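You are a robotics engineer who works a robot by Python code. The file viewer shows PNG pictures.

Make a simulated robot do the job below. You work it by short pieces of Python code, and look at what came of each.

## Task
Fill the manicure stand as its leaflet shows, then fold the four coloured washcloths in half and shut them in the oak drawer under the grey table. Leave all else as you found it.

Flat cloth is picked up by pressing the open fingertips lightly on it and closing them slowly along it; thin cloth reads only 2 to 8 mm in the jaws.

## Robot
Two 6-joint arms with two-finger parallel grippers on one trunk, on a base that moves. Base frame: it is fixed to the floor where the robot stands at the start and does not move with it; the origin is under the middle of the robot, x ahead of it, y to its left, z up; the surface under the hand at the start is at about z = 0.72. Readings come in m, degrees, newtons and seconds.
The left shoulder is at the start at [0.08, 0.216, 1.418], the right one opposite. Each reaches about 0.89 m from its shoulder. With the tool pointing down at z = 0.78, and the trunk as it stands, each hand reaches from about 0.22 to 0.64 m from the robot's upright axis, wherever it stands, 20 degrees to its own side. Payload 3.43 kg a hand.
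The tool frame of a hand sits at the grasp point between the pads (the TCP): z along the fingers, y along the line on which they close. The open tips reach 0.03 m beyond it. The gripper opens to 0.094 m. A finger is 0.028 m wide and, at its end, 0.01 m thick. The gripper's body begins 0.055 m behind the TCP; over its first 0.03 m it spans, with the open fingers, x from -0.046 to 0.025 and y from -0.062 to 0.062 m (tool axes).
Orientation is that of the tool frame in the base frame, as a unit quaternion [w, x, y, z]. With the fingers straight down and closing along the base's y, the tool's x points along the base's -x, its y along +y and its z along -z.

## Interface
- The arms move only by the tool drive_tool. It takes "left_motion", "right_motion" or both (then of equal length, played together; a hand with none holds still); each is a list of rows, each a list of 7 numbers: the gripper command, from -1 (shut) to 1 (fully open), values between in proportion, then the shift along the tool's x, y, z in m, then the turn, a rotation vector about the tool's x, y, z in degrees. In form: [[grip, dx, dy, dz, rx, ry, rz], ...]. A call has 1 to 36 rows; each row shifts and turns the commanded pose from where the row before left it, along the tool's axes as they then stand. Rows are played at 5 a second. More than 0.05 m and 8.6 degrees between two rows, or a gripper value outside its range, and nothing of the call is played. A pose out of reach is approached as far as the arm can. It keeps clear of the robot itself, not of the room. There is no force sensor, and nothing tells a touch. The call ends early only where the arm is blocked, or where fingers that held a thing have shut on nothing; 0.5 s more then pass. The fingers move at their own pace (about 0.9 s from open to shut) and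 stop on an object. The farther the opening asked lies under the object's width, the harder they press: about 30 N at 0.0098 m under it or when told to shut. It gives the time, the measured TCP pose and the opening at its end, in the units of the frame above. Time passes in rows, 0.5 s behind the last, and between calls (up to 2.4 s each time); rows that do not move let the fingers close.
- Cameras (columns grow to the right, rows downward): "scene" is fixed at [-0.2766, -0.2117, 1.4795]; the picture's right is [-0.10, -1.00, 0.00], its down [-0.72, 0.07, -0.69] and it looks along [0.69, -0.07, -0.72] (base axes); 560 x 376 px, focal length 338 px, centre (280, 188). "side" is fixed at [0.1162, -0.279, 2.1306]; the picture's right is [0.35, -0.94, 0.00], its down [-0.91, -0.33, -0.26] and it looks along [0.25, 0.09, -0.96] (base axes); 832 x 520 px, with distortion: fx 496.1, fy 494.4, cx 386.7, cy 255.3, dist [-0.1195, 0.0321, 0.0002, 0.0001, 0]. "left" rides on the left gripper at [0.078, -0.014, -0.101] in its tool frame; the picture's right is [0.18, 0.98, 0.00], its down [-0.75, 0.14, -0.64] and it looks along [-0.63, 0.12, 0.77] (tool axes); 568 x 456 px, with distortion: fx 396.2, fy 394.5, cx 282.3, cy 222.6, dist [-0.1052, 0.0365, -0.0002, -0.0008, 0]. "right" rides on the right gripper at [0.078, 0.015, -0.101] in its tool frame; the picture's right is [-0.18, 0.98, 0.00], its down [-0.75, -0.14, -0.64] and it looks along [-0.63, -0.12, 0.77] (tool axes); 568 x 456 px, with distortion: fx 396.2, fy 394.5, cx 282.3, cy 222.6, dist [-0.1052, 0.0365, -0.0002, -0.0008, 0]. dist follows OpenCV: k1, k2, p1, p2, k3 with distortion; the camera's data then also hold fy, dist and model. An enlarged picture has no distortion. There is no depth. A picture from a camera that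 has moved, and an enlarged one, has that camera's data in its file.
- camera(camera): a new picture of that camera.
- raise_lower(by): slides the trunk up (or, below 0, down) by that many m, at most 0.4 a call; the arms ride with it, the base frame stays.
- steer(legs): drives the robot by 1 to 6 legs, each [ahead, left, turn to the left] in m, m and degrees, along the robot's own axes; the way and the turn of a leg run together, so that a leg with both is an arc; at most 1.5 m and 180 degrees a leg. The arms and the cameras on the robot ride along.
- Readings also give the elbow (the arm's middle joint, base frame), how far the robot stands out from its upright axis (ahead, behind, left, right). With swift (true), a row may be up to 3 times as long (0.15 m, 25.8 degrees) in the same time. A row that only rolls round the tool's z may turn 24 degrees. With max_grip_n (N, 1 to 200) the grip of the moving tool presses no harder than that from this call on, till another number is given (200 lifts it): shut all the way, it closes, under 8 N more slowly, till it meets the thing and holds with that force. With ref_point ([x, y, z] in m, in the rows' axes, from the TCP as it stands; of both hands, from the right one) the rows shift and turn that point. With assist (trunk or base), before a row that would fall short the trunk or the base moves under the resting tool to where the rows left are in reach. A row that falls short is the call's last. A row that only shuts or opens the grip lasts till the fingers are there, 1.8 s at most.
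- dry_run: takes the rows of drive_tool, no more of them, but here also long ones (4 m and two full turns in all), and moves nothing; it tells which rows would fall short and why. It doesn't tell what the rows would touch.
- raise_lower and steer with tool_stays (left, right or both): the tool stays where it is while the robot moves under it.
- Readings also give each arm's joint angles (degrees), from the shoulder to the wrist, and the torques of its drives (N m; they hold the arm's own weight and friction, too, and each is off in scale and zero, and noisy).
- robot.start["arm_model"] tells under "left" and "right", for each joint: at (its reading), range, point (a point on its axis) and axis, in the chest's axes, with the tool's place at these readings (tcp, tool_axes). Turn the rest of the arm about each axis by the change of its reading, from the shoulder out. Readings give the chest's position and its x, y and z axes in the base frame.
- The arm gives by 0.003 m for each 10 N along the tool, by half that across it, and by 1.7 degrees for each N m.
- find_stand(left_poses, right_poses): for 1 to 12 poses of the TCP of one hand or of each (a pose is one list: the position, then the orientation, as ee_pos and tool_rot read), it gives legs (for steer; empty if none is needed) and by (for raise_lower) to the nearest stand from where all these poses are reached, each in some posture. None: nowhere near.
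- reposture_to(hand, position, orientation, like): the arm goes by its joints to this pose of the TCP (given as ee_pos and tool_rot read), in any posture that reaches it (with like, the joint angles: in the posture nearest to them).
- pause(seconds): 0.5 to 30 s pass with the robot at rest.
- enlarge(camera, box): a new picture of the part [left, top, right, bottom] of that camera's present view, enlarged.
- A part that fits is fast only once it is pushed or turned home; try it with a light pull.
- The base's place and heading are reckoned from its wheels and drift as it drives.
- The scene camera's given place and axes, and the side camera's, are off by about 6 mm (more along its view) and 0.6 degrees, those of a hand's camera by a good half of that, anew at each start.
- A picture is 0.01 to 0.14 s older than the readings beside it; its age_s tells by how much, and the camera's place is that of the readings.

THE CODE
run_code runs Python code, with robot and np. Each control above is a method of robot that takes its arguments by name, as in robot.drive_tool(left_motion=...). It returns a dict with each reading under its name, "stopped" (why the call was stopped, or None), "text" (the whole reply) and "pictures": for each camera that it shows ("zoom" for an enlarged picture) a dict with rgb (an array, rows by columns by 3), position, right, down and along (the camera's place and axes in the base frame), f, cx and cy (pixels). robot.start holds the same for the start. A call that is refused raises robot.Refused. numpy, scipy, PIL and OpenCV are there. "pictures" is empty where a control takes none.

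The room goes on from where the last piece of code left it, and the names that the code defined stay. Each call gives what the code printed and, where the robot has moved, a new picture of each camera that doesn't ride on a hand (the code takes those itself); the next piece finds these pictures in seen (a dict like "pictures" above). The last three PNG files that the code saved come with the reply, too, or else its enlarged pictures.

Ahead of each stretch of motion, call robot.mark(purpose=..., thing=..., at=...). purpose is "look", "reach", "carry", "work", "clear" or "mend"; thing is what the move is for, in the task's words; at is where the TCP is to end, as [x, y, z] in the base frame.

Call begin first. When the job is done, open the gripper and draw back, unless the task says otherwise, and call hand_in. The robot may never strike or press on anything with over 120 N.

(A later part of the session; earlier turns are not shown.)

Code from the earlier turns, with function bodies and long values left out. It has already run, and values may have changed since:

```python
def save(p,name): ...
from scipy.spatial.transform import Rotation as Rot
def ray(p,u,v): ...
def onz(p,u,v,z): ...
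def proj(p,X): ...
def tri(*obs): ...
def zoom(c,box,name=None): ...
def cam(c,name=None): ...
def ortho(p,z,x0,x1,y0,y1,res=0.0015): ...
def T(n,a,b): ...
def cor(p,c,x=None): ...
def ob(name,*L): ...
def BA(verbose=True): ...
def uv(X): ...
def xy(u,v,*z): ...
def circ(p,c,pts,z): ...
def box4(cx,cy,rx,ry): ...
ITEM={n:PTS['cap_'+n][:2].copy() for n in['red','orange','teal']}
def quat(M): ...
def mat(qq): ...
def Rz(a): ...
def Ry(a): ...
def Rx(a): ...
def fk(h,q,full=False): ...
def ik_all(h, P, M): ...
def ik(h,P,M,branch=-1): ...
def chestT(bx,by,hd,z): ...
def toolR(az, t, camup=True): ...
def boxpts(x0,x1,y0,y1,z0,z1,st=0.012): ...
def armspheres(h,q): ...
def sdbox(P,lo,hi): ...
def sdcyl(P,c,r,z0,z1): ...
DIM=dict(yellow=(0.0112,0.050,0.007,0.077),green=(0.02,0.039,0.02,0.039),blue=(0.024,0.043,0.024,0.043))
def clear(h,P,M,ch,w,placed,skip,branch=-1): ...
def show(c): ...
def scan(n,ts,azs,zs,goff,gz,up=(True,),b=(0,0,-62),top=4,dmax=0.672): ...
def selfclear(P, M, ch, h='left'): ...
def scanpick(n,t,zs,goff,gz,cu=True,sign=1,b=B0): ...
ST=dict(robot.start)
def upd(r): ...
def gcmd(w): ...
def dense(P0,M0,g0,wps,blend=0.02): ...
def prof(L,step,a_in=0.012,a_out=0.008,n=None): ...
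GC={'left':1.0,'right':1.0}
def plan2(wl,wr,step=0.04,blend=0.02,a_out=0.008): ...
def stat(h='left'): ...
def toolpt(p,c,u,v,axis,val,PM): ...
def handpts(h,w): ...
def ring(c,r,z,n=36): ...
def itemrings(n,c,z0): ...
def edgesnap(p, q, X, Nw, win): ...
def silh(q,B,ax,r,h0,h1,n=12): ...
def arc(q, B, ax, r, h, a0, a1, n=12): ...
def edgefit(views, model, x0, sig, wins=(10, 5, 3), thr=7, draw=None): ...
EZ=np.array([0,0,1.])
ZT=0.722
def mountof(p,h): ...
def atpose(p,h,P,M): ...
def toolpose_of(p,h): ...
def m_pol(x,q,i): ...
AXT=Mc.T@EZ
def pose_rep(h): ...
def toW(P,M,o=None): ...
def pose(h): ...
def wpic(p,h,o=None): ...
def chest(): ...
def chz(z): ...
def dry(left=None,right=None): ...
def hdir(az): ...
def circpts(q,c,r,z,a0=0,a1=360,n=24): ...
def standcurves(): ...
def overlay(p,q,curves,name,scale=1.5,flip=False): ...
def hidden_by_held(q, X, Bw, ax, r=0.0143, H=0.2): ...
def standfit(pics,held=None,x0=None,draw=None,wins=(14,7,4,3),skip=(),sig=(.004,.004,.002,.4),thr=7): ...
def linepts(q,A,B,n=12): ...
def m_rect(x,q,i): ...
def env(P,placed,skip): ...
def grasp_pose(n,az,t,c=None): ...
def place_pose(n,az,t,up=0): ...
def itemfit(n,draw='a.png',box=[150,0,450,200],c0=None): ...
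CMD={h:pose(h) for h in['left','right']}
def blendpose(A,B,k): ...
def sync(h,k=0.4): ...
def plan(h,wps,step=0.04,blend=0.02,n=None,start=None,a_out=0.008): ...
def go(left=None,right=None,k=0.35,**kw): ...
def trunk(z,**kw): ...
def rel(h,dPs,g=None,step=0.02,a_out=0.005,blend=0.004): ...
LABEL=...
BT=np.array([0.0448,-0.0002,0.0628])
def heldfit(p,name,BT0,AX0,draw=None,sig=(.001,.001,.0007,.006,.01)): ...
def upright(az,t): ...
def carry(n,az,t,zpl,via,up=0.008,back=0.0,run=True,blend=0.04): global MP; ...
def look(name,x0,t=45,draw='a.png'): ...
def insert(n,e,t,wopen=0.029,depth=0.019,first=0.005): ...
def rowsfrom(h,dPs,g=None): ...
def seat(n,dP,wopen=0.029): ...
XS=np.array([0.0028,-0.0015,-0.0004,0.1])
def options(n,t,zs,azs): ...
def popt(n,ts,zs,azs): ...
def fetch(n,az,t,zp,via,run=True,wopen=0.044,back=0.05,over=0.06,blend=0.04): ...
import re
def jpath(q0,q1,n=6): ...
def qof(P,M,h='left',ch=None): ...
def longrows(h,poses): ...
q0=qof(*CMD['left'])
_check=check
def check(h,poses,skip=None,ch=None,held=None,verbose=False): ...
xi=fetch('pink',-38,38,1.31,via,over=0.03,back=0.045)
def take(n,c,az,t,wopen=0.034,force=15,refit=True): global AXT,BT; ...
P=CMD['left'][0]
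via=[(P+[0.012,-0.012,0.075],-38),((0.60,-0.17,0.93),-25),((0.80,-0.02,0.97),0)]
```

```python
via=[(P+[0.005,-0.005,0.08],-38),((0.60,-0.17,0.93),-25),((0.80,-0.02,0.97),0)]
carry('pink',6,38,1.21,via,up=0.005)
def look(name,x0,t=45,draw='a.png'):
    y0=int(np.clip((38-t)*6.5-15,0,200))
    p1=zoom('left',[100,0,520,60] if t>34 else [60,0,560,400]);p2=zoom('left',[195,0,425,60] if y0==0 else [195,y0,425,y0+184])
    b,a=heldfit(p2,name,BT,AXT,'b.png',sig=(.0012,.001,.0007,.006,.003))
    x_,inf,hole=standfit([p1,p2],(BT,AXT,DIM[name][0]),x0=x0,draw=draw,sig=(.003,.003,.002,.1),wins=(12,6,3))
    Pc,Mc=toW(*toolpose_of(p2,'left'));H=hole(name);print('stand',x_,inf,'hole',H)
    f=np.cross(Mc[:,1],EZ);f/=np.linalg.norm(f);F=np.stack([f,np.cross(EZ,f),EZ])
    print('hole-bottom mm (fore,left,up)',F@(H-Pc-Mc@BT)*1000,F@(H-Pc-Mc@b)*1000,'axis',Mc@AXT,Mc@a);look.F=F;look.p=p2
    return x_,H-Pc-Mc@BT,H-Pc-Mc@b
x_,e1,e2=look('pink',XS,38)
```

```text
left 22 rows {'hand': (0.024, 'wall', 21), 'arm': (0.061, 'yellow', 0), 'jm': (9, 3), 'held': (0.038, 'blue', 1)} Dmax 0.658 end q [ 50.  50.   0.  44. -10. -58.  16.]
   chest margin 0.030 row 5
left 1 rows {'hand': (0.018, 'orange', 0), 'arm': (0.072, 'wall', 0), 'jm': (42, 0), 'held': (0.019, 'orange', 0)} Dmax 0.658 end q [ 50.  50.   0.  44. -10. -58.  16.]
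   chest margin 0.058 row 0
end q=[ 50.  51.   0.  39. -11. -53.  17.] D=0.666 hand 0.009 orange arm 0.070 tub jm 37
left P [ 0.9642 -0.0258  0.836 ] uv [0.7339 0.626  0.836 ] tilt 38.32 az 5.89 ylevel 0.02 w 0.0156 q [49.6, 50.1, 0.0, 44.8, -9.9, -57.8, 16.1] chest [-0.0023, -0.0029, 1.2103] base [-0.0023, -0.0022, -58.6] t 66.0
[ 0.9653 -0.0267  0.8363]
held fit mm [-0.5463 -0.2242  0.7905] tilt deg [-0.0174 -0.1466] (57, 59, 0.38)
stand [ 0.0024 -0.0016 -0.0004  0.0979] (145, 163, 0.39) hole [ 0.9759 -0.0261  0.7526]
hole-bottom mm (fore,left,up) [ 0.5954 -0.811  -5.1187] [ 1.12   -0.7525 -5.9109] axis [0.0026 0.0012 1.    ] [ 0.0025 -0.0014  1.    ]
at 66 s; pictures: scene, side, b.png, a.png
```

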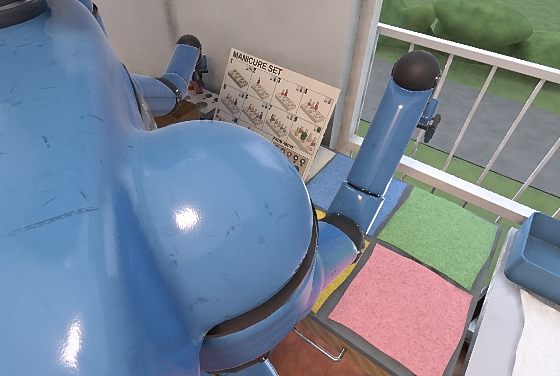

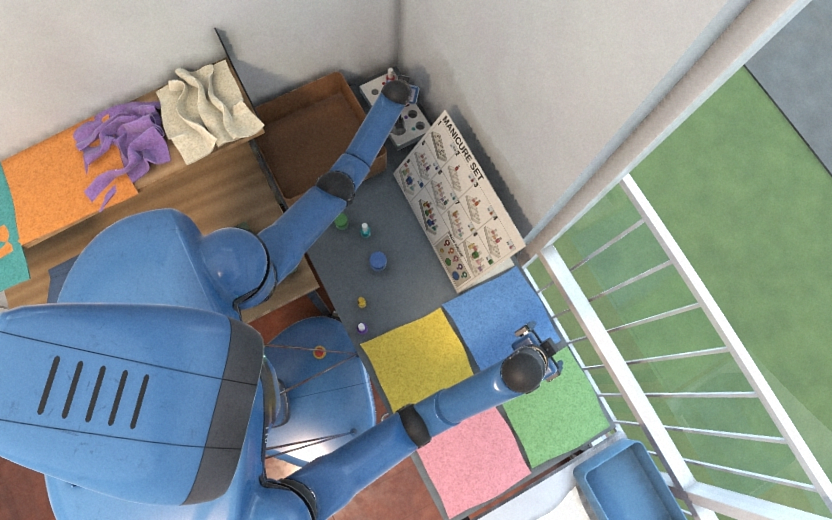

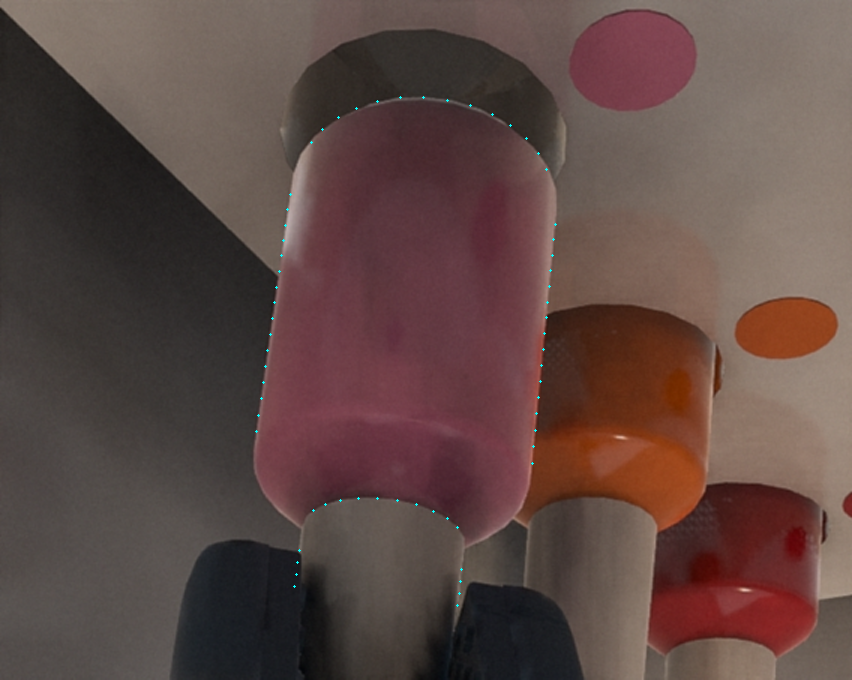

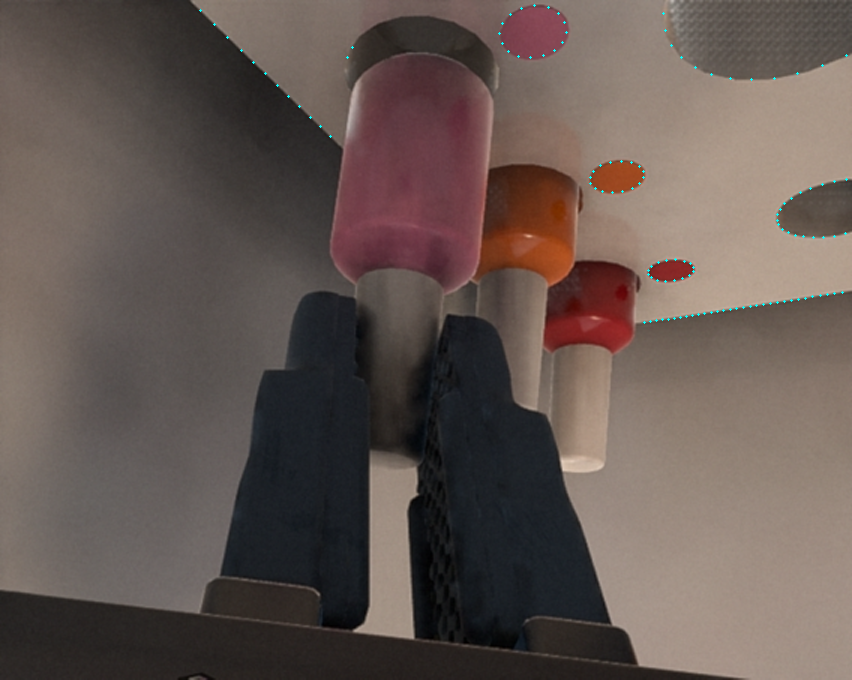

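```python
def enter(n,e1,e2,t,bias=0.0006,first=0.004):
    F=look.F;a=F@e1;b=F@e2;dv=F.T@np.array([(a[0]+b[0])/2-bias,b[1],0]);dz=(a[2]+b[2])/2
    P0=pose('left')[0];tq0=ST['left_joint torques'];k=int(np.ceil((first-dz-0.002)/0.0035))
    rows=rowsfrom('left',[dv+[0,0,-0.002]]+[[0,0,(dz-first+0.002)/k]]*k)
    robot.mark(purpose='carry',thing=LABEL[n],at=(P0+dv+[0,0,dz-0.019]).tolist())
    go(rows,k=0);mv=pose('left')[0]-P0;print('moved mm',F@mv*1000,'asked',(F@dv+[0,0,dz-first])*1000,tq0,ST['left_joint torques'])
    x_,f1,f2=look(n,XS,t)
    return mv[2]<dz-first+0.002,f1,f2
def finish(n,f1,f2,wopen=0.029,bias=0.0006):
    F=look.F;a=F@f1;b=F@f2
    dv=F.T@np.array([np.clip(((a[0]+b[0])/2-bias)*0.5,-.0005,.0005),np.clip(b[1]*0.7,-.0006,.0006),-(0.0189-(a[2]+b[2])/2)])
    return seat(n,dv,wopen)
ok,f1,f2=enter('pink',e1,e2,38);print(ok)
if ok: finish('pink',f1,f2)
```

```text
moved mm [ 0.5046 -1.2431 -5.4   ] asked [ 0.2577 -0.7525 -9.5148] [-0.16, 21.24, -0.32, 7.07, -0.21, 0.9, 0.0] [-0.3, 17.73, -0.17, 5.58, -0.09, 0.48, 0.05]
held fit mm [-0.5635 -0.2054  0.8014] tilt deg [-0.0301 -0.1192] (57, 60, 0.34)
stand [ 0.0025 -0.0016 -0.0005  0.0993] (134, 154, 0.35) hole [ 0.976  -0.0262  0.7525]
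hole-bottom mm (fore,left,up) [-0.1106  0.3028  0.1789] [ 0.4198  0.3736 -0.6222] axis [-0.0009  0.0005  1.    ] [-0.0013 -0.0016  1.    ]
False
at 67 s; pictures: scene, side, b.png, a.png
```

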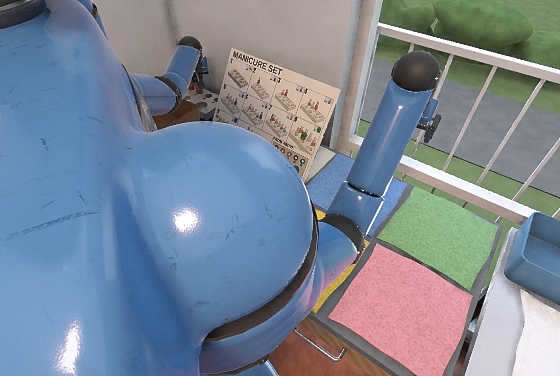

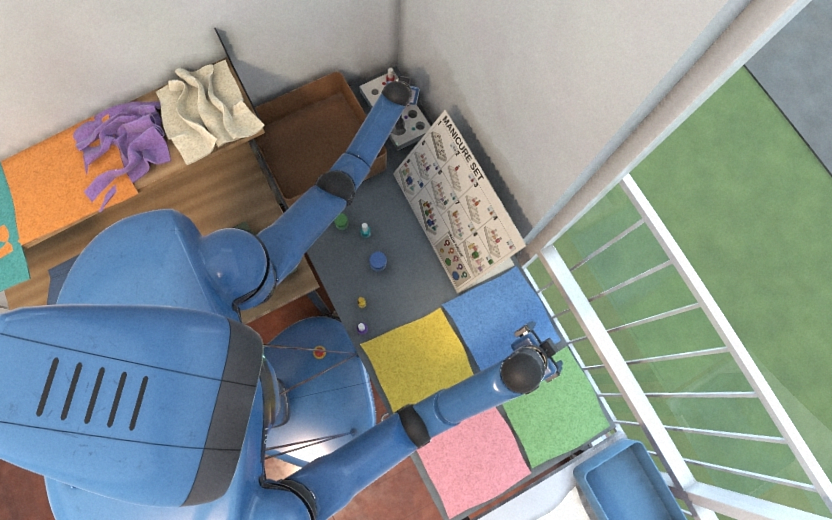

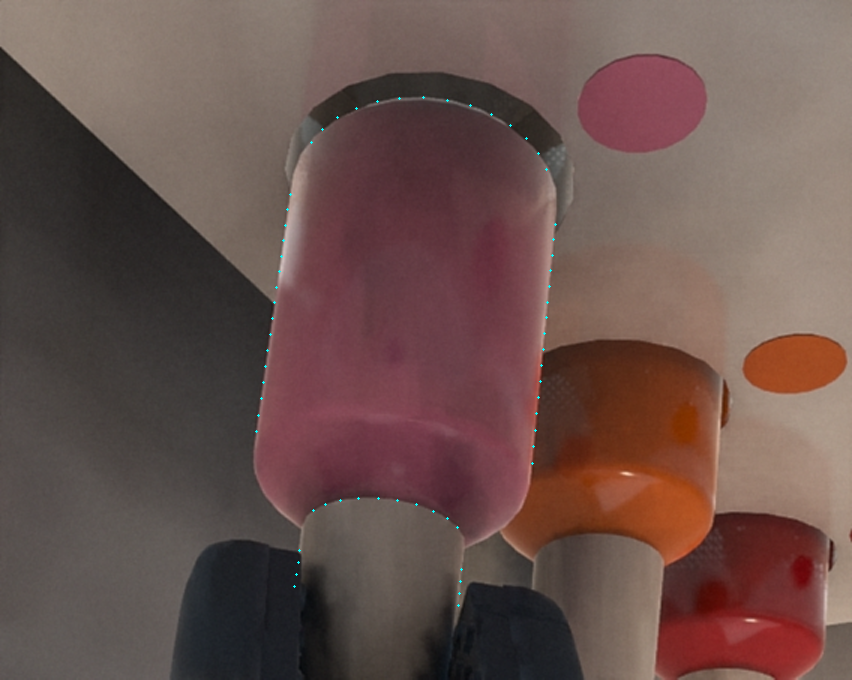

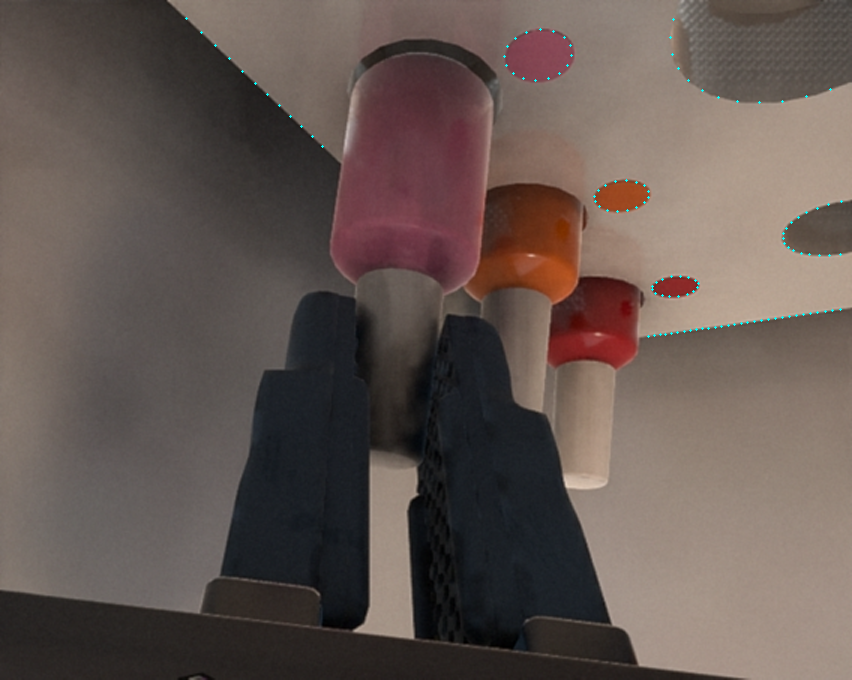

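```python
def retry(n,fore,left,t,over=0.004):
    F=look.F;P0=pose('left')[0]
    rows=rowsfrom('left',[F.T@np.array([0,0,over+0.0006]),F.T@np.array([fore,left,0]),[0,0,0],[0,0,-0.0025],[0,0,-0.0025]])
    robot.mark(purpose='mend',thing=LABEL[n],at=(P0-[0,0,0.004]).tolist())
    go(rows,k=0);mv=pose('left')[0]-P0;print(F@mv*1000,ST['left_joint torques'])
    x_,f1,f2=look(n,XS,t);return mv[2]<-0.0025,f1,f2
ok,f1,f2=retry('pink',-0.0007,0.0005,38);print(ok)
```

```text
[-0.0918  0.1075 -4.8   ] [0.67, 21.69, -0.04, 7.79, -0.25, 1.09, -0.06]
held fit mm [-0.5326 -0.1749  0.7874] tilt deg [ 0.0275 -0.0645] (44, 45, 0.24)
stand [ 0.0026 -0.0017 -0.0003  0.0818] (148, 170, 0.38) hole [ 0.9761 -0.0262  0.7527]
hole-bottom mm (fore,left,up) [0.3877 0.2419 5.0685] [0.9473 0.3427 4.2781] axis [0.0047 0.0024 1.    ] [0.0053 0.0013 1.    ]
True
at 68 s; pictures: scene, side, b.png, a.png
```

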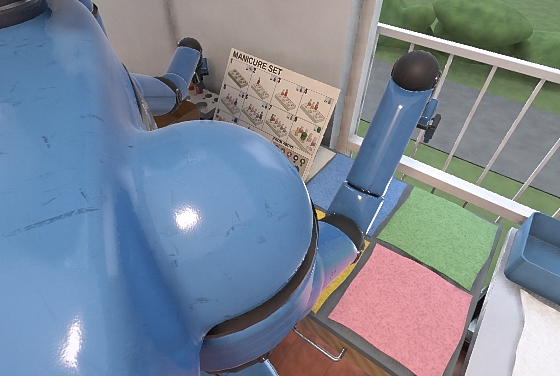

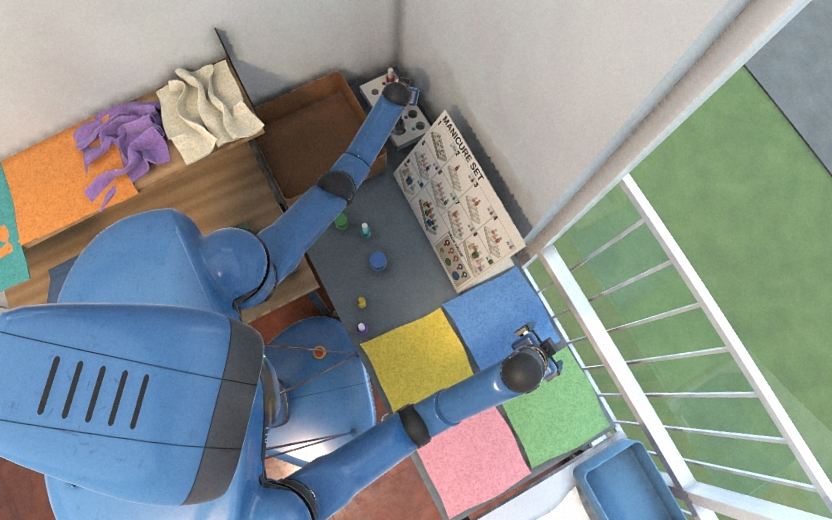

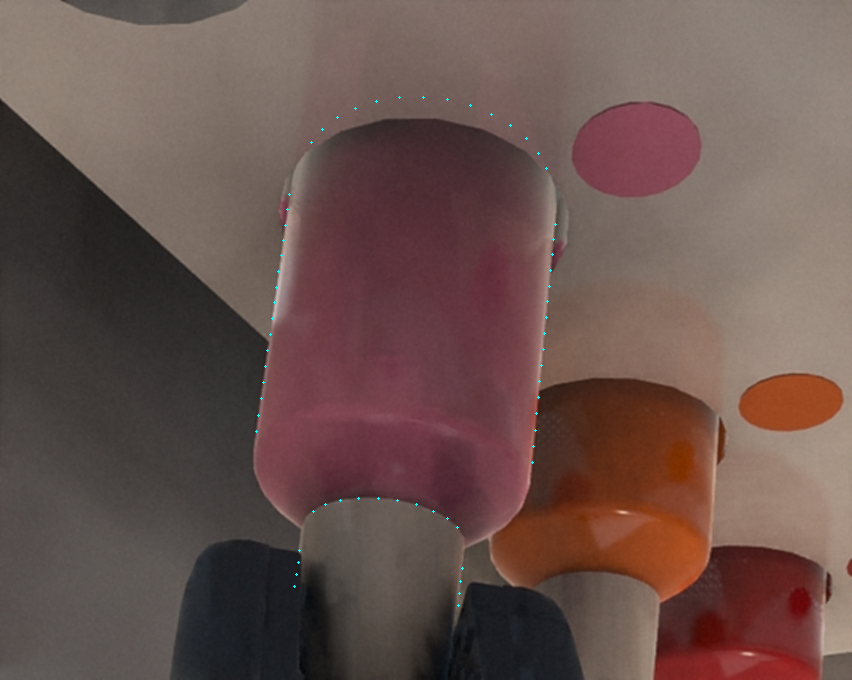

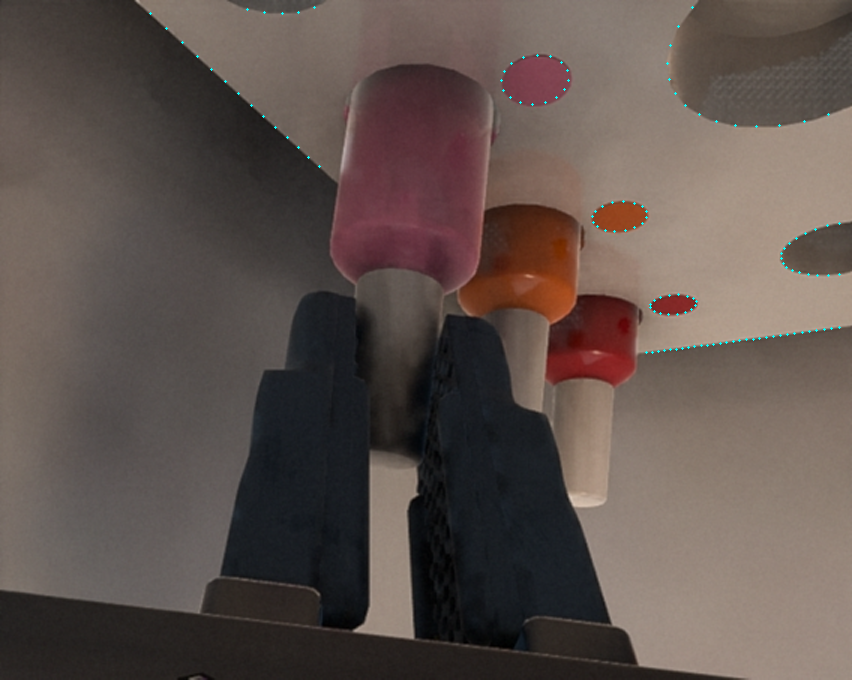

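```python
finish('pink',f1,f2,bias=0.001)
options('purple',32,[1.32,1.36],[-100,-85,-70,-55,-40,-25]);popt('purple',[28,32,36],[1.2,1.24,1.27],[-10,0])
```

```text
moved mm [ -0.3121   0.4925 -13.7   ] asked [ -0.1899   0.2216 -14.2267] [0.84, 21.35, 0.02, 7.73, -0.46, 0.77, -0.05]
left P [ 0.9648 -0.026   0.8117] uv [0.7344 0.6263 0.8117] tilt 38.10 az 5.82 ylevel -0.19 w 0.0296 q [49.7, 50.8, 0.0, 39.2, -10.2, -53.1, 17.0] chest [-0.0018, -0.0031, 1.2102] base [-0.0023, -0.0022, -58.6] t 70.0
purple 32 1.32 -100 q=[  0. -42.   0. 129.  23. -65. -49.] D=0.360 hand 0.020 yellow arm 0.077 yellow jm 18
purple 32 1.32 -85 q=[-17. -45.   0. 130.   7. -54. -13.] D=0.356 hand 0.025 yellow arm 0.086 yellow jm 17
purple 32 1.32 -70 q=[-37. -44.   0. 130. -15. -57.  29.] D=0.357 hand 0.028 yellow arm 0.095 yellow jm 17
purple 32 1.32 -55 q=[-51. -41.   0. 129. -27. -70.  58.] D=0.362 hand 0.028 yellow arm 0.104 yellow jm 18
purple 32 1.32 -40 q=[-57. -36.   0. 127. -31. -83.  76.] D=0.371 hand 0.027 yellow arm 0.112 yellow jm 20
purple 32 1.32 -25 q=[-59. -31.   0. 125. -32. -94.  89.] D=0.384 hand 0.028 yellow arm 0.119 yellow jm 21
purple 32 1.36 -100 q=[  0. -41.   0. 122.  25. -59. -52.] D=0.398 hand 0.020 yellow arm 0.077 yellow jm 25
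purple 32 1.36 -85 q=[-17. -43.   0. 122.   8. -48. -14.] D=0.395 hand 0.025 yellow arm 0.086 yellow jm 23
purple 32 1.36 -70 q=[-37. -42.   0. 122. -16. -51.  31.] D=0.396 hand 0.028 yellow arm 0.095 yellow jm 24
purple 32 1.36 -55 q=[-51. -39.   0. 121. -28. -64.  61.] D=0.400 hand 0.028 yellow arm 0.104 yellow jm 26
purple 32 1.36 -40 q=[-57. -35.   0. 119. -32. -77.  80.] D=0.409 hand 0.027 yellow arm 0.112 yellow jm 28
purple 32 1.36 -25 q=[-59. -30.   0. 117. -32. -88.  92.] D=0.420 hand 0.028 yellow arm 0.119 yellow jm 27
place purple 28 1.2 -10 q=[ 49.  52.   0.  43.   1. -67.  -2.] D=0.660 hand 0.008 pink arm 0.068 leaflet jm 41
place purple 28 1.2 0 q=[ 47.  52.   0.  43.  -5. -67.  11.] D=0.661 hand 0.008 pink arm 0.056 leaflet jm 41
place purple 32 1.2 -10 q=[ 49.  48.   0.  49.   1. -65.  -2.] D=0.649 hand 0.008 pink arm 0.065 leaflet jm 47
place purple 32 1.2 0 q=[ 47.  48.   0.  48.  -6. -65.  11.] D=0.651 hand 0.008 pink arm 0.051 leaflet jm 46
place purple 32 1.24 -10 q=[ 49.  49.   0.  41.   1. -57.  -2.] D=0.664 hand 0.008 pink arm 0.065 leaflet jm 39
place purple 32 1.24 0 q=[ 47.  49.   0.  40.  -6. -57.  12.] D=0.665 hand 0.008 pink arm 0.051 leaflet jm 38
place purple 36 1.2 -10 q=[ 49.  45.   0.  54.   1. -62.  -2.] D=0.640 hand 0.008 pink arm 0.061 leaflet jm 52
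place purple 36 1.2 0 q=[ 47.  45.   0.  53.  -7. -63.  11.] D=0.642 hand 0.008 pink arm 0.046 leaflet jm 51
place purple 36 1.24 -10 q=[ 49.  45.   0.  46.   1. -55.  -2.] D=0.655 hand 0.008 pink arm 0.061 leaflet jm 44
place purple 36 1.24 0 q=[ 47.  45.   0.  45.  -7. -55.  13.] D=0.657 hand 0.008 pink arm 0.046 leaflet jm 43
place purple 36 1.27 -10 q=[ 49.  46.   0.  38.   2. -48.  -3.] D=0.668 hand 0.008 pink arm 0.061 leaflet jm 36
place purple 36 1.27 0 q=[ 47.  47.   0.  36.  -8. -48.  14.] D=0.669 hand 0.008 pink arm 0.046 leaflet jm 34
at 70 s; pictures: scene, side, c.png
```

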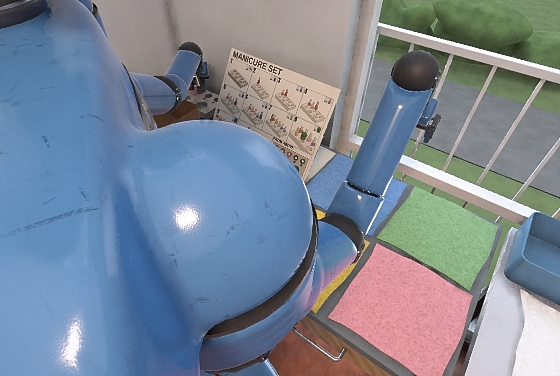

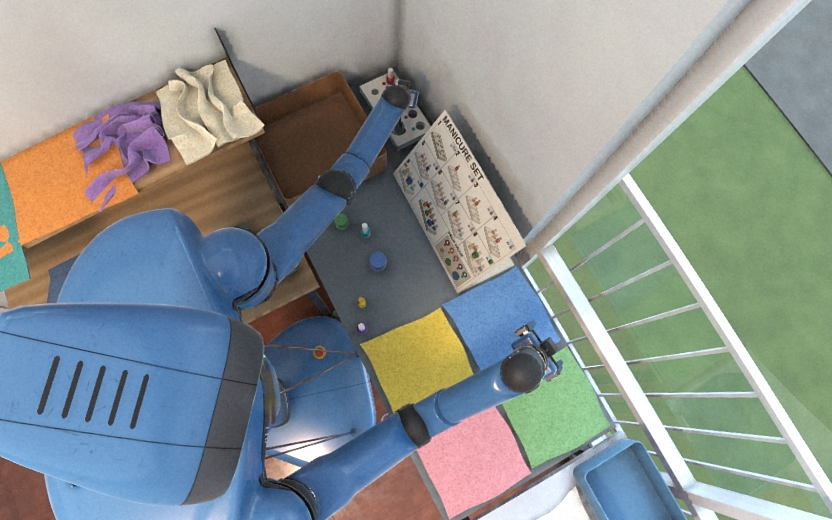

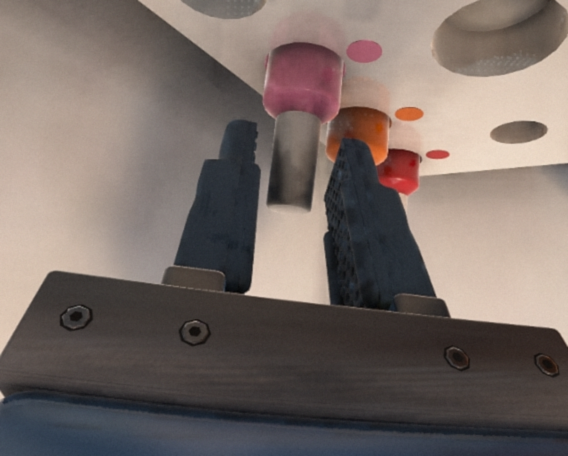

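```python
via=[((0.83,-0.03,0.95),0,34),((0.56,-0.19,0.92),-30,30),((0.36,-0.19,0.89),-62,30)]
fetch('purple',-78,30,1.335,via,over=0.03,back=0.045,run=False)
xi=fetch('purple',-78,30,1.335,via,over=0.03,back=0.045);cam('left','b.png')
```

```text
left 25 rows {'hand': (0.026, 'purple', 24), 'arm': (0.08, 'wall', 0), 'jm': (6, 20), 'held': (9,)} Dmax 0.657 end q [-28. -48.   0. 136.  -4. -58.   8.]
   chest margin 0.034 row 15
left 25 rows {'hand': (0.026, 'purple', 24), 'arm': (0.08, 'wall', 0), 'jm': (6, 20), 'held': (9,)} Dmax 0.657 end q [-28. -48.   0. 136.  -4. -58.   8.]
   chest margin 0.034 row 15
left P [ 0.2492 -0.1255  0.8393] uv [0.2692 0.0735 0.8393] tilt 29.88 az -77.88 ylevel -0.09 w 0.0445 q [-27.7, -48.2, 0.0, 136.1, -4.0, -58.3, 8.4] chest [-0.0024, -0.003, 1.3351] base [-0.0023, -0.0022, -58.6] t 77.4
[ 0.2495 -0.1249  0.8402]
purple at [ 0.2555 -0.1556  0.    ] shift mm [-0.4876 -0.3532] (49, 57, 0.56)
at 77 s; pictures: scene, side, a.png, b.png
```

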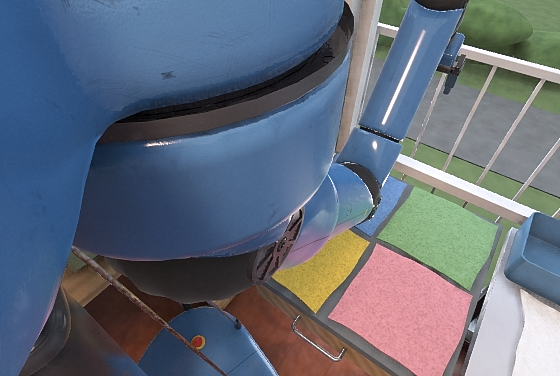

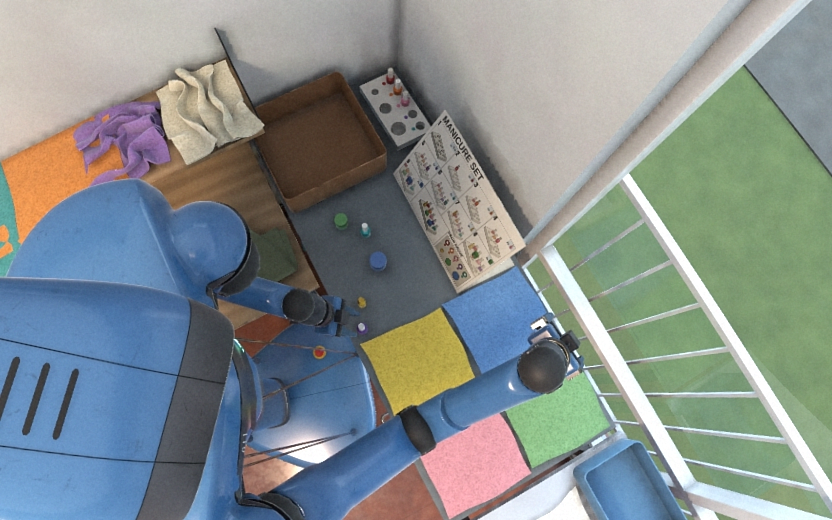

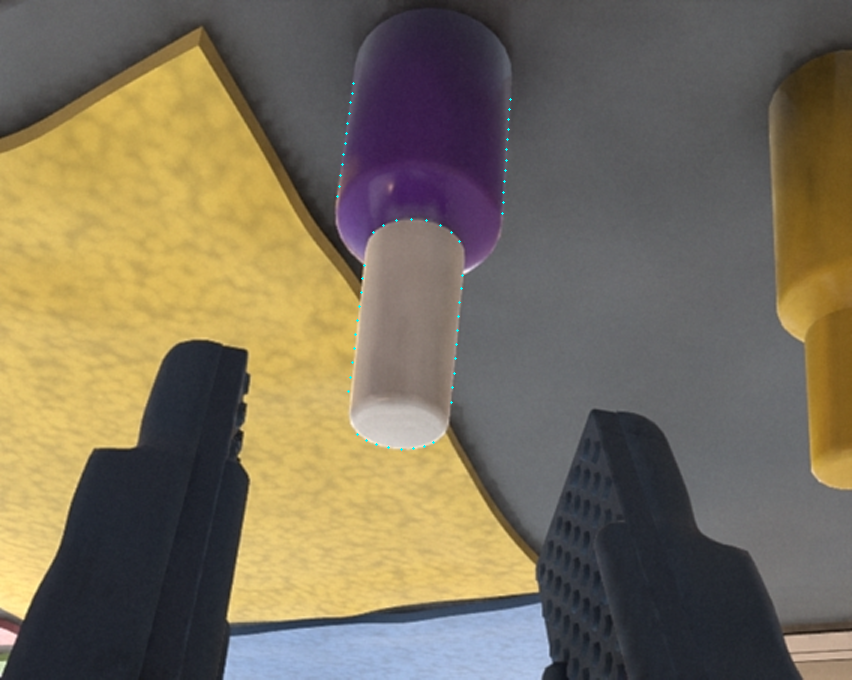

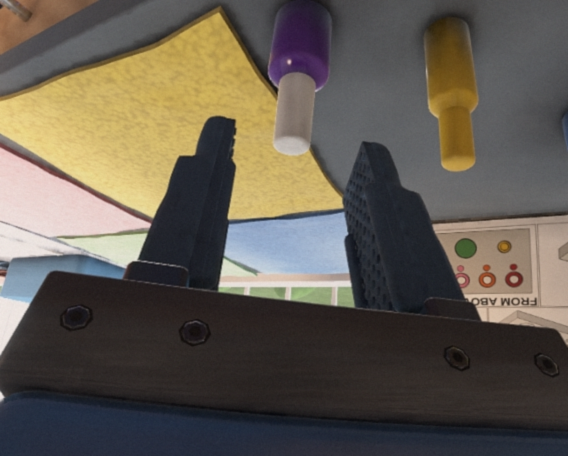

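```python
yz=zoom('left',[380,0,540,185]);qy=wpic(yz,'left')
def m_y(x,q,i):
    B=np.r_[x[:2],ZT];return [silh(q,B,EZ,x[2],0.006,0.040,14),silh(q,B,EZ,x[3],0.058,0.072,10),arc(q,B,EZ,x[3]-0.0007,x[4],125,235,10),arc(q,B,EZ,x[2]-0.0007,0.0009,-60,60,10)]
xy_,inf=edgefit([(yz,qy)],m_y,[*ITEM['yellow'],0.011,0.0068,0.077],[.003,.003,.001,.001,.003],wins=(16,8,4,3),draw='c.png',thr=5);print(xy_,inf)
take('purple',xi,-78,30)
P=CMD['left'][0]
via=[(P+[0.003,-0.008,0.08],-76),((0.37,-0.22,0.91),-58),((0.57,-0.19,0.93),-30),((0.78,-0.04,0.97),-6)]
carry('purple',-5,30,1.225,via,run=False,up=0.004)
```

```text
[ 0.3223 -0.1284  0.0109  0.0069  0.0769] (61, 68, 0.28)
left 5 rows {'hand': (0.03, 'yellow', 1), 'arm': (0.091, 'yellow', 4), 'jm': (12, 0), 'held': (9,)} Dmax 0.368 end q [-26. -43.   0. 128.  -3. -55.   7.]
   chest margin 0.166 row 4
left P [ 0.2539 -0.1482  0.801 ] uv [0.2878 0.0598 0.801 ] tilt 29.88 az -77.88 ylevel -0.09 w 0.0337 q [-26.1, -42.9, 0.0, 127.7, -3.3, -55.2, 6.8] chest [-0.0021, -0.003, 1.3351] base [-0.0023, -0.0022, -58.6] t 79.1
[ 0.2537 -0.1473  0.8012]
purple at [ 0.2557 -0.1559 -0.0003] shift mm [ 0.252  -0.2872] (43, 53, 0.48)
grip 0.0156
BT [0.0325 0.0002 0.0728] [-0.4987  0.     -0.8668]
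left 25 rows {'hand': (0.021, 'wall', 24), 'arm': (0.068, 'wall', 24), 'jm': (6, 3), 'held': (0.041, 'wall', 24)} Dmax 0.656 end q [ 48.  50.   0.  46.  -2. -66.   4.]
   chest margin 0.042 row 9
left 1 rows {'hand': (0.015, 'pink', 0), 'arm': (0.064, 'leaflet', 0), 'jm': (44, 0), 'held': (0.019, 'pink', 0)} Dmax 0.656 end q [ 48.  50.   0.  46.  -2. -66.   4.]
   chest margin 0.058 row 0
end q=[ 48.  50.   0.  41.  -2. -61.   5.] D=0.664 hand 0.007 pink arm 0.060 leaflet jm 39
at 80 s; pictures: scene, side, c.png, a.png, b.png
```

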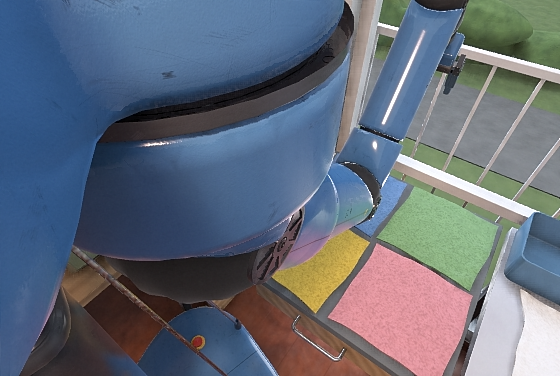

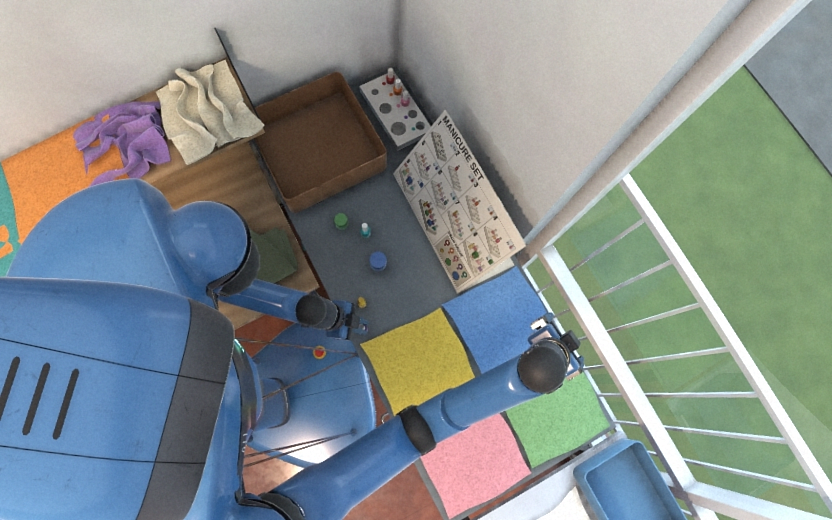

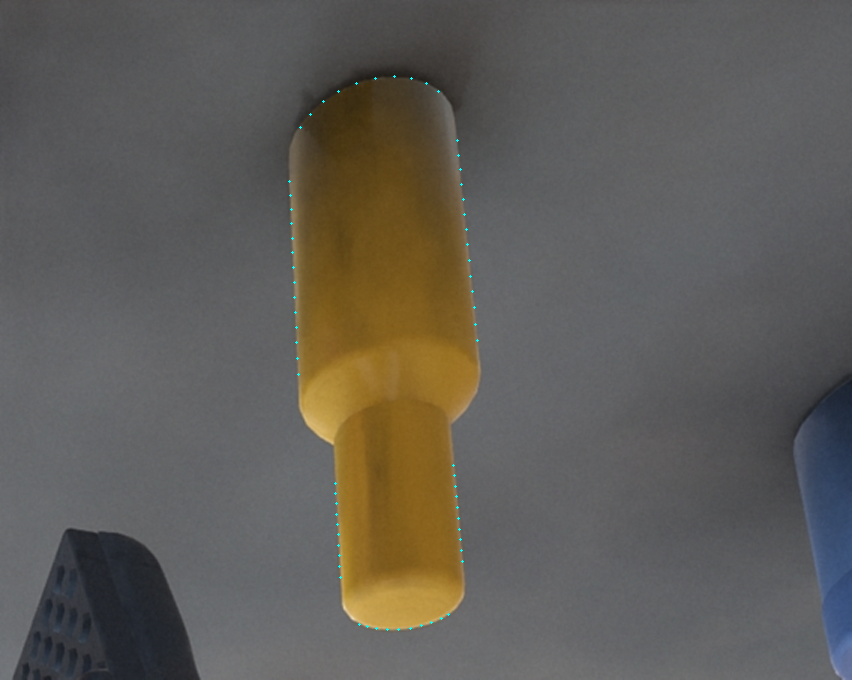

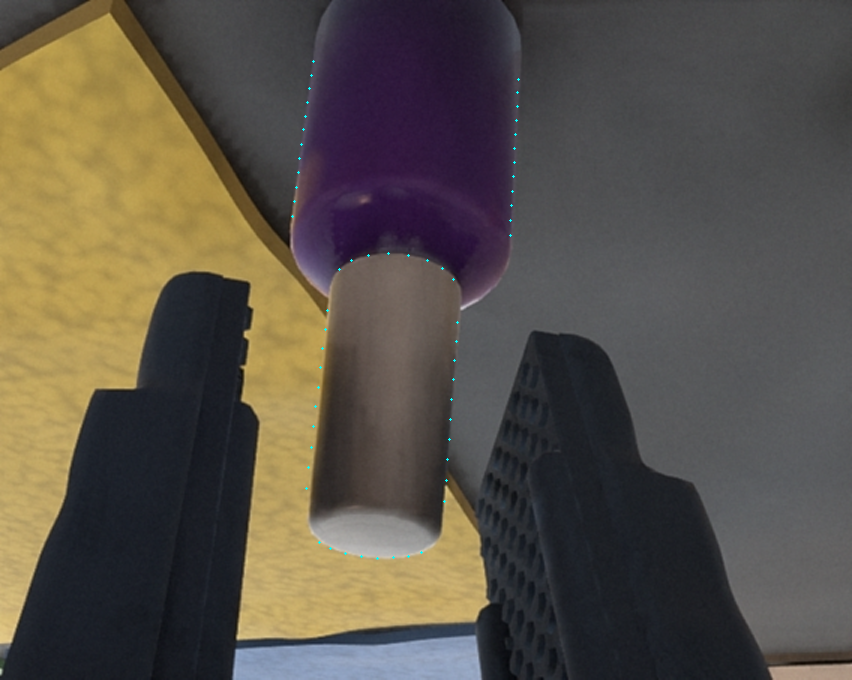

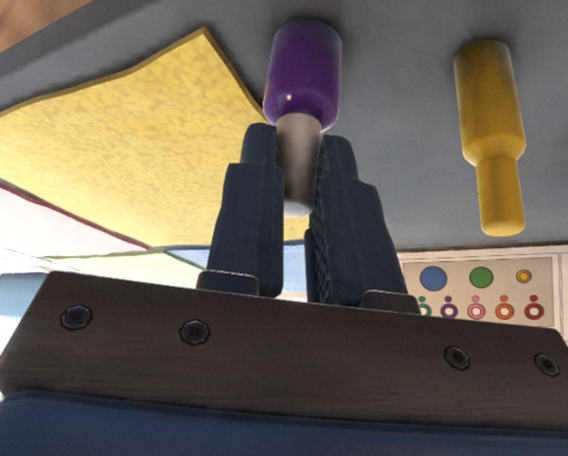

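```python
ITEM['yellow']=xy_[:2].copy();DIM['yellow']=(0.0109,0.049,0.0069,0.0769)
carry('purple',-5,30,1.225,via,up=0.004,back=0.001)
def look(name,x0,t=45,draw='a.png'):
    Pc,Mc=pose('left');p0=cam('left');w=proj(wpic(p0,'left'),Pc+Mc@BT);y0=int(w[1]-75)
    p1=zoom('left',[100,0,520,60] if t>34 else [60,0,560,400]);p2=zoom('left',[195,0,425,60] if y0<=0 else [195,y0,425,y0+184])
    b,a=heldfit(p2,name,BT,AXT,'b.png',sig=(.0012,.001,.0007,.006,.003))
    x_,inf,hole=standfit([p1,p2],(BT,AXT,DIM[name][0]),x0=x0,draw=draw,sig=(.003,.003,.002,.1),wins=(12,6,3))
    Pc,Mc=toW(*toolpose_of(p2,'left'));H=hole(name);print('stand',x_,inf,'hole',H)
    f=np.cross(Mc[:,1],EZ);f/=np.linalg.norm(f);F=np.stack([f,np.cross(EZ,f),EZ])
    print('hole-bottom mm (fore,left,up)',F@(H-Pc-Mc@BT)*1000,F@(H-Pc-Mc@b)*1000,'axis',Mc@AXT,Mc@a);look.F=F;look.p=p2
    return x_,H-Pc-Mc@BT,H-Pc-Mc@b
x_,e1,e2=look('purple',XS,30)
```

```text
left 25 rows {'hand': (0.021, 'wall', 24), 'arm': (0.069, 'wall', 24), 'jm': (6, 3), 'held': (0.042, 'wall', 24)} Dmax 0.655 end q [ 48.  50.   0.  46.  -2. -66.   4.]
   chest margin 0.042 row 9
left 1 rows {'hand': (0.016, 'pink', 0), 'arm': (0.064, 'leaflet', 0), 'jm': (44, 0), 'held': (0.02, 'pink', 0)} Dmax 0.655 end q [ 48.  50.   0.  46.  -2. -66.   4.]
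   chest margin 0.058 row 0
end q=[ 48.  50.   0.  41.  -2. -61.   5.] D=0.663 hand 0.007 pink arm 0.060 leaflet jm 39
left P [ 0.9367 -0.0614  0.8362] uv [0.7372 0.5811 0.8362] tilt 29.97 az -5.25 ylevel -0.00 w 0.0156 q [48.4, 49.7, 0.0, 46.1, -2.0, -65.9, 3.9] chest [-0.0021, -0.003, 1.2247] base [-0.0023, -0.0022, -58.6] t 87.6
[ 0.9362 -0.0612  0.8363]
held fit mm [-1.2596 -0.2126  1.4963] tilt deg [-0.2356 -0.2692] (49, 58, 0.34)
stand [ 0.002  -0.0015 -0.0006  0.064 ] (169, 176, 0.35) hole [ 0.9445 -0.0625  0.7524]
hole-bottom mm (fore,left,up) [-0.182   0.2973 -4.4628] [ 0.8101  0.2061 -5.9619] axis [0.0016 0.0003 1.    ] [-0.0029 -0.004   1.    ]
at 88 s; pictures: scene, side, b.png, a.png
```

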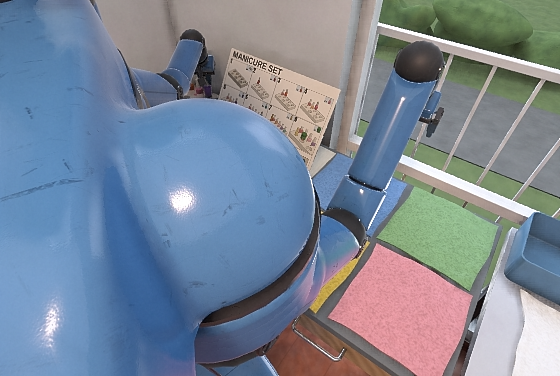

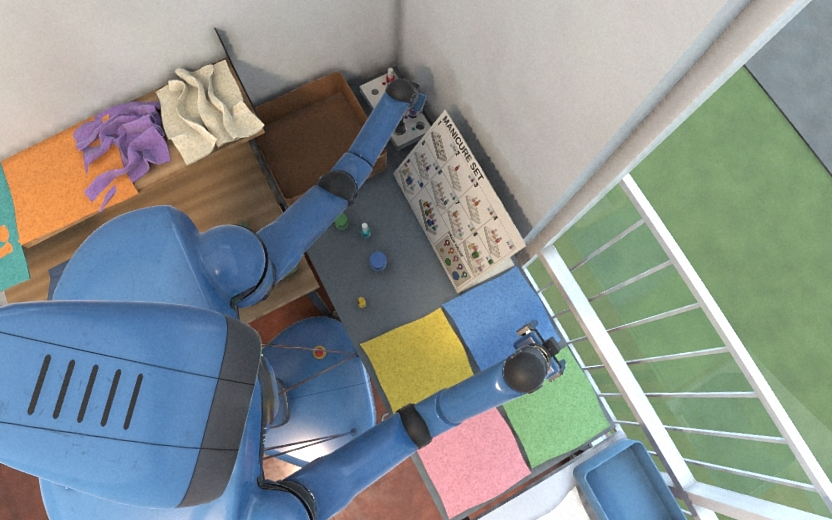

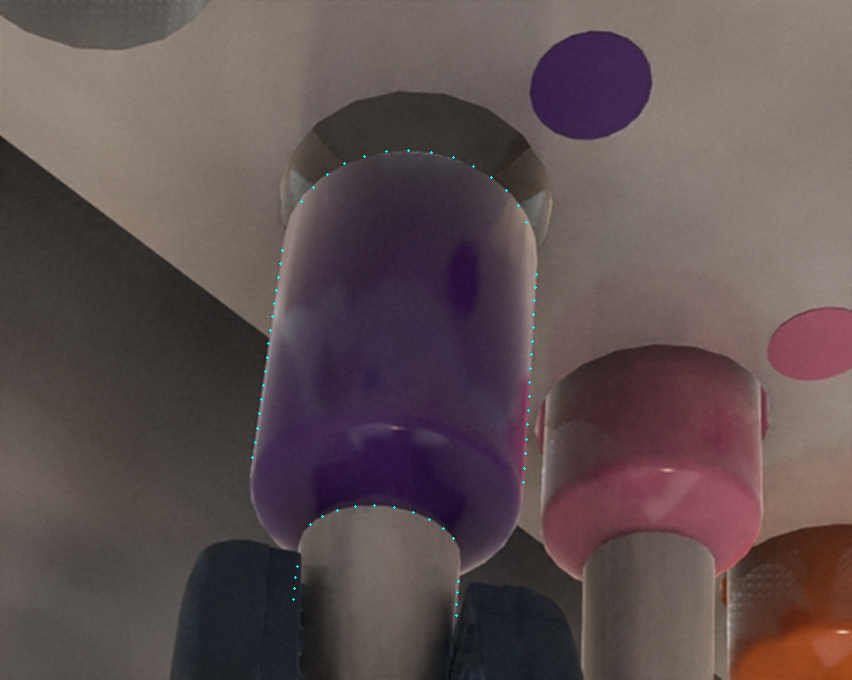

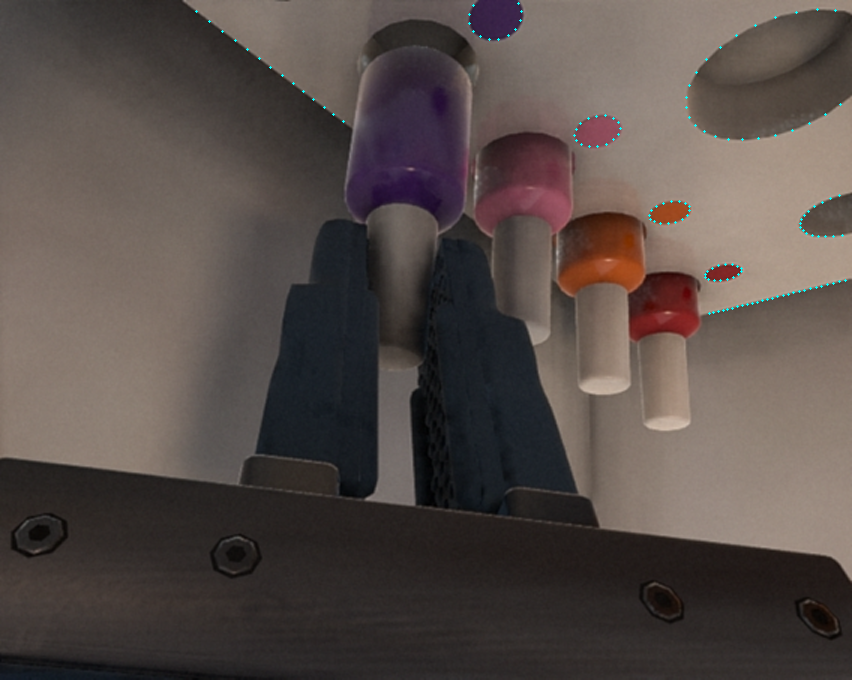

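```python
ok,f1,f2=enter('purple',e2,e2,30,bias=0.0011,first=0.003);print(ok)
if ok: finish('purple',f2+[0,0,0.0004],f2+[0,0,0.0004],bias=0.001,wopen=0.028)
```

```text
moved mm [-0.1986 -0.0236 -9.6   ] asked [-0.2899  0.2061 -8.9619] [0.44, 20.97, 0.09, 7.43, 0.04, 0.57, -0.05] [0.02, 21.1, -0.06, 7.54, -0.05, 0.69, 0.01]
held fit mm [-1.0677 -0.1822  1.4027] tilt deg [ 0.0829 -0.1823] (43, 45, 0.36)
stand [ 0.0023 -0.0016 -0.0006  0.043 ] (186, 192, 0.35) hole [ 0.9448 -0.0626  0.7524]
hole-bottom mm (fore,left,up) [0.1749 0.0632 5.2312] [1.3329 0.0397 3.8256] axis [0.0022 0.0001 1.    ] [ 0.0033 -0.0032  1.    ]
True
moved mm [  0.1073  -0.2975 -14.1   ] asked [  0.1683   0.0121 -14.6744] [-0.64, 18.85, -0.3, 5.85, -0.07, 0.23, 0.03]
left P [ 0.9363 -0.062   0.8111] uv [0.7373 0.5804 0.8111] tilt 30.08 az -4.78 ylevel -0.00 w 0.0275 q [48.3, 49.9, 0.0, 41.1, -2.4, -61.0, 4.9] chest [-0.0022, -0.003, 1.2247] base [-0.0023, -0.0022, -58.6] t 90.9
at 91 s; pictures: scene, side, b.png, a.png, c.png
```

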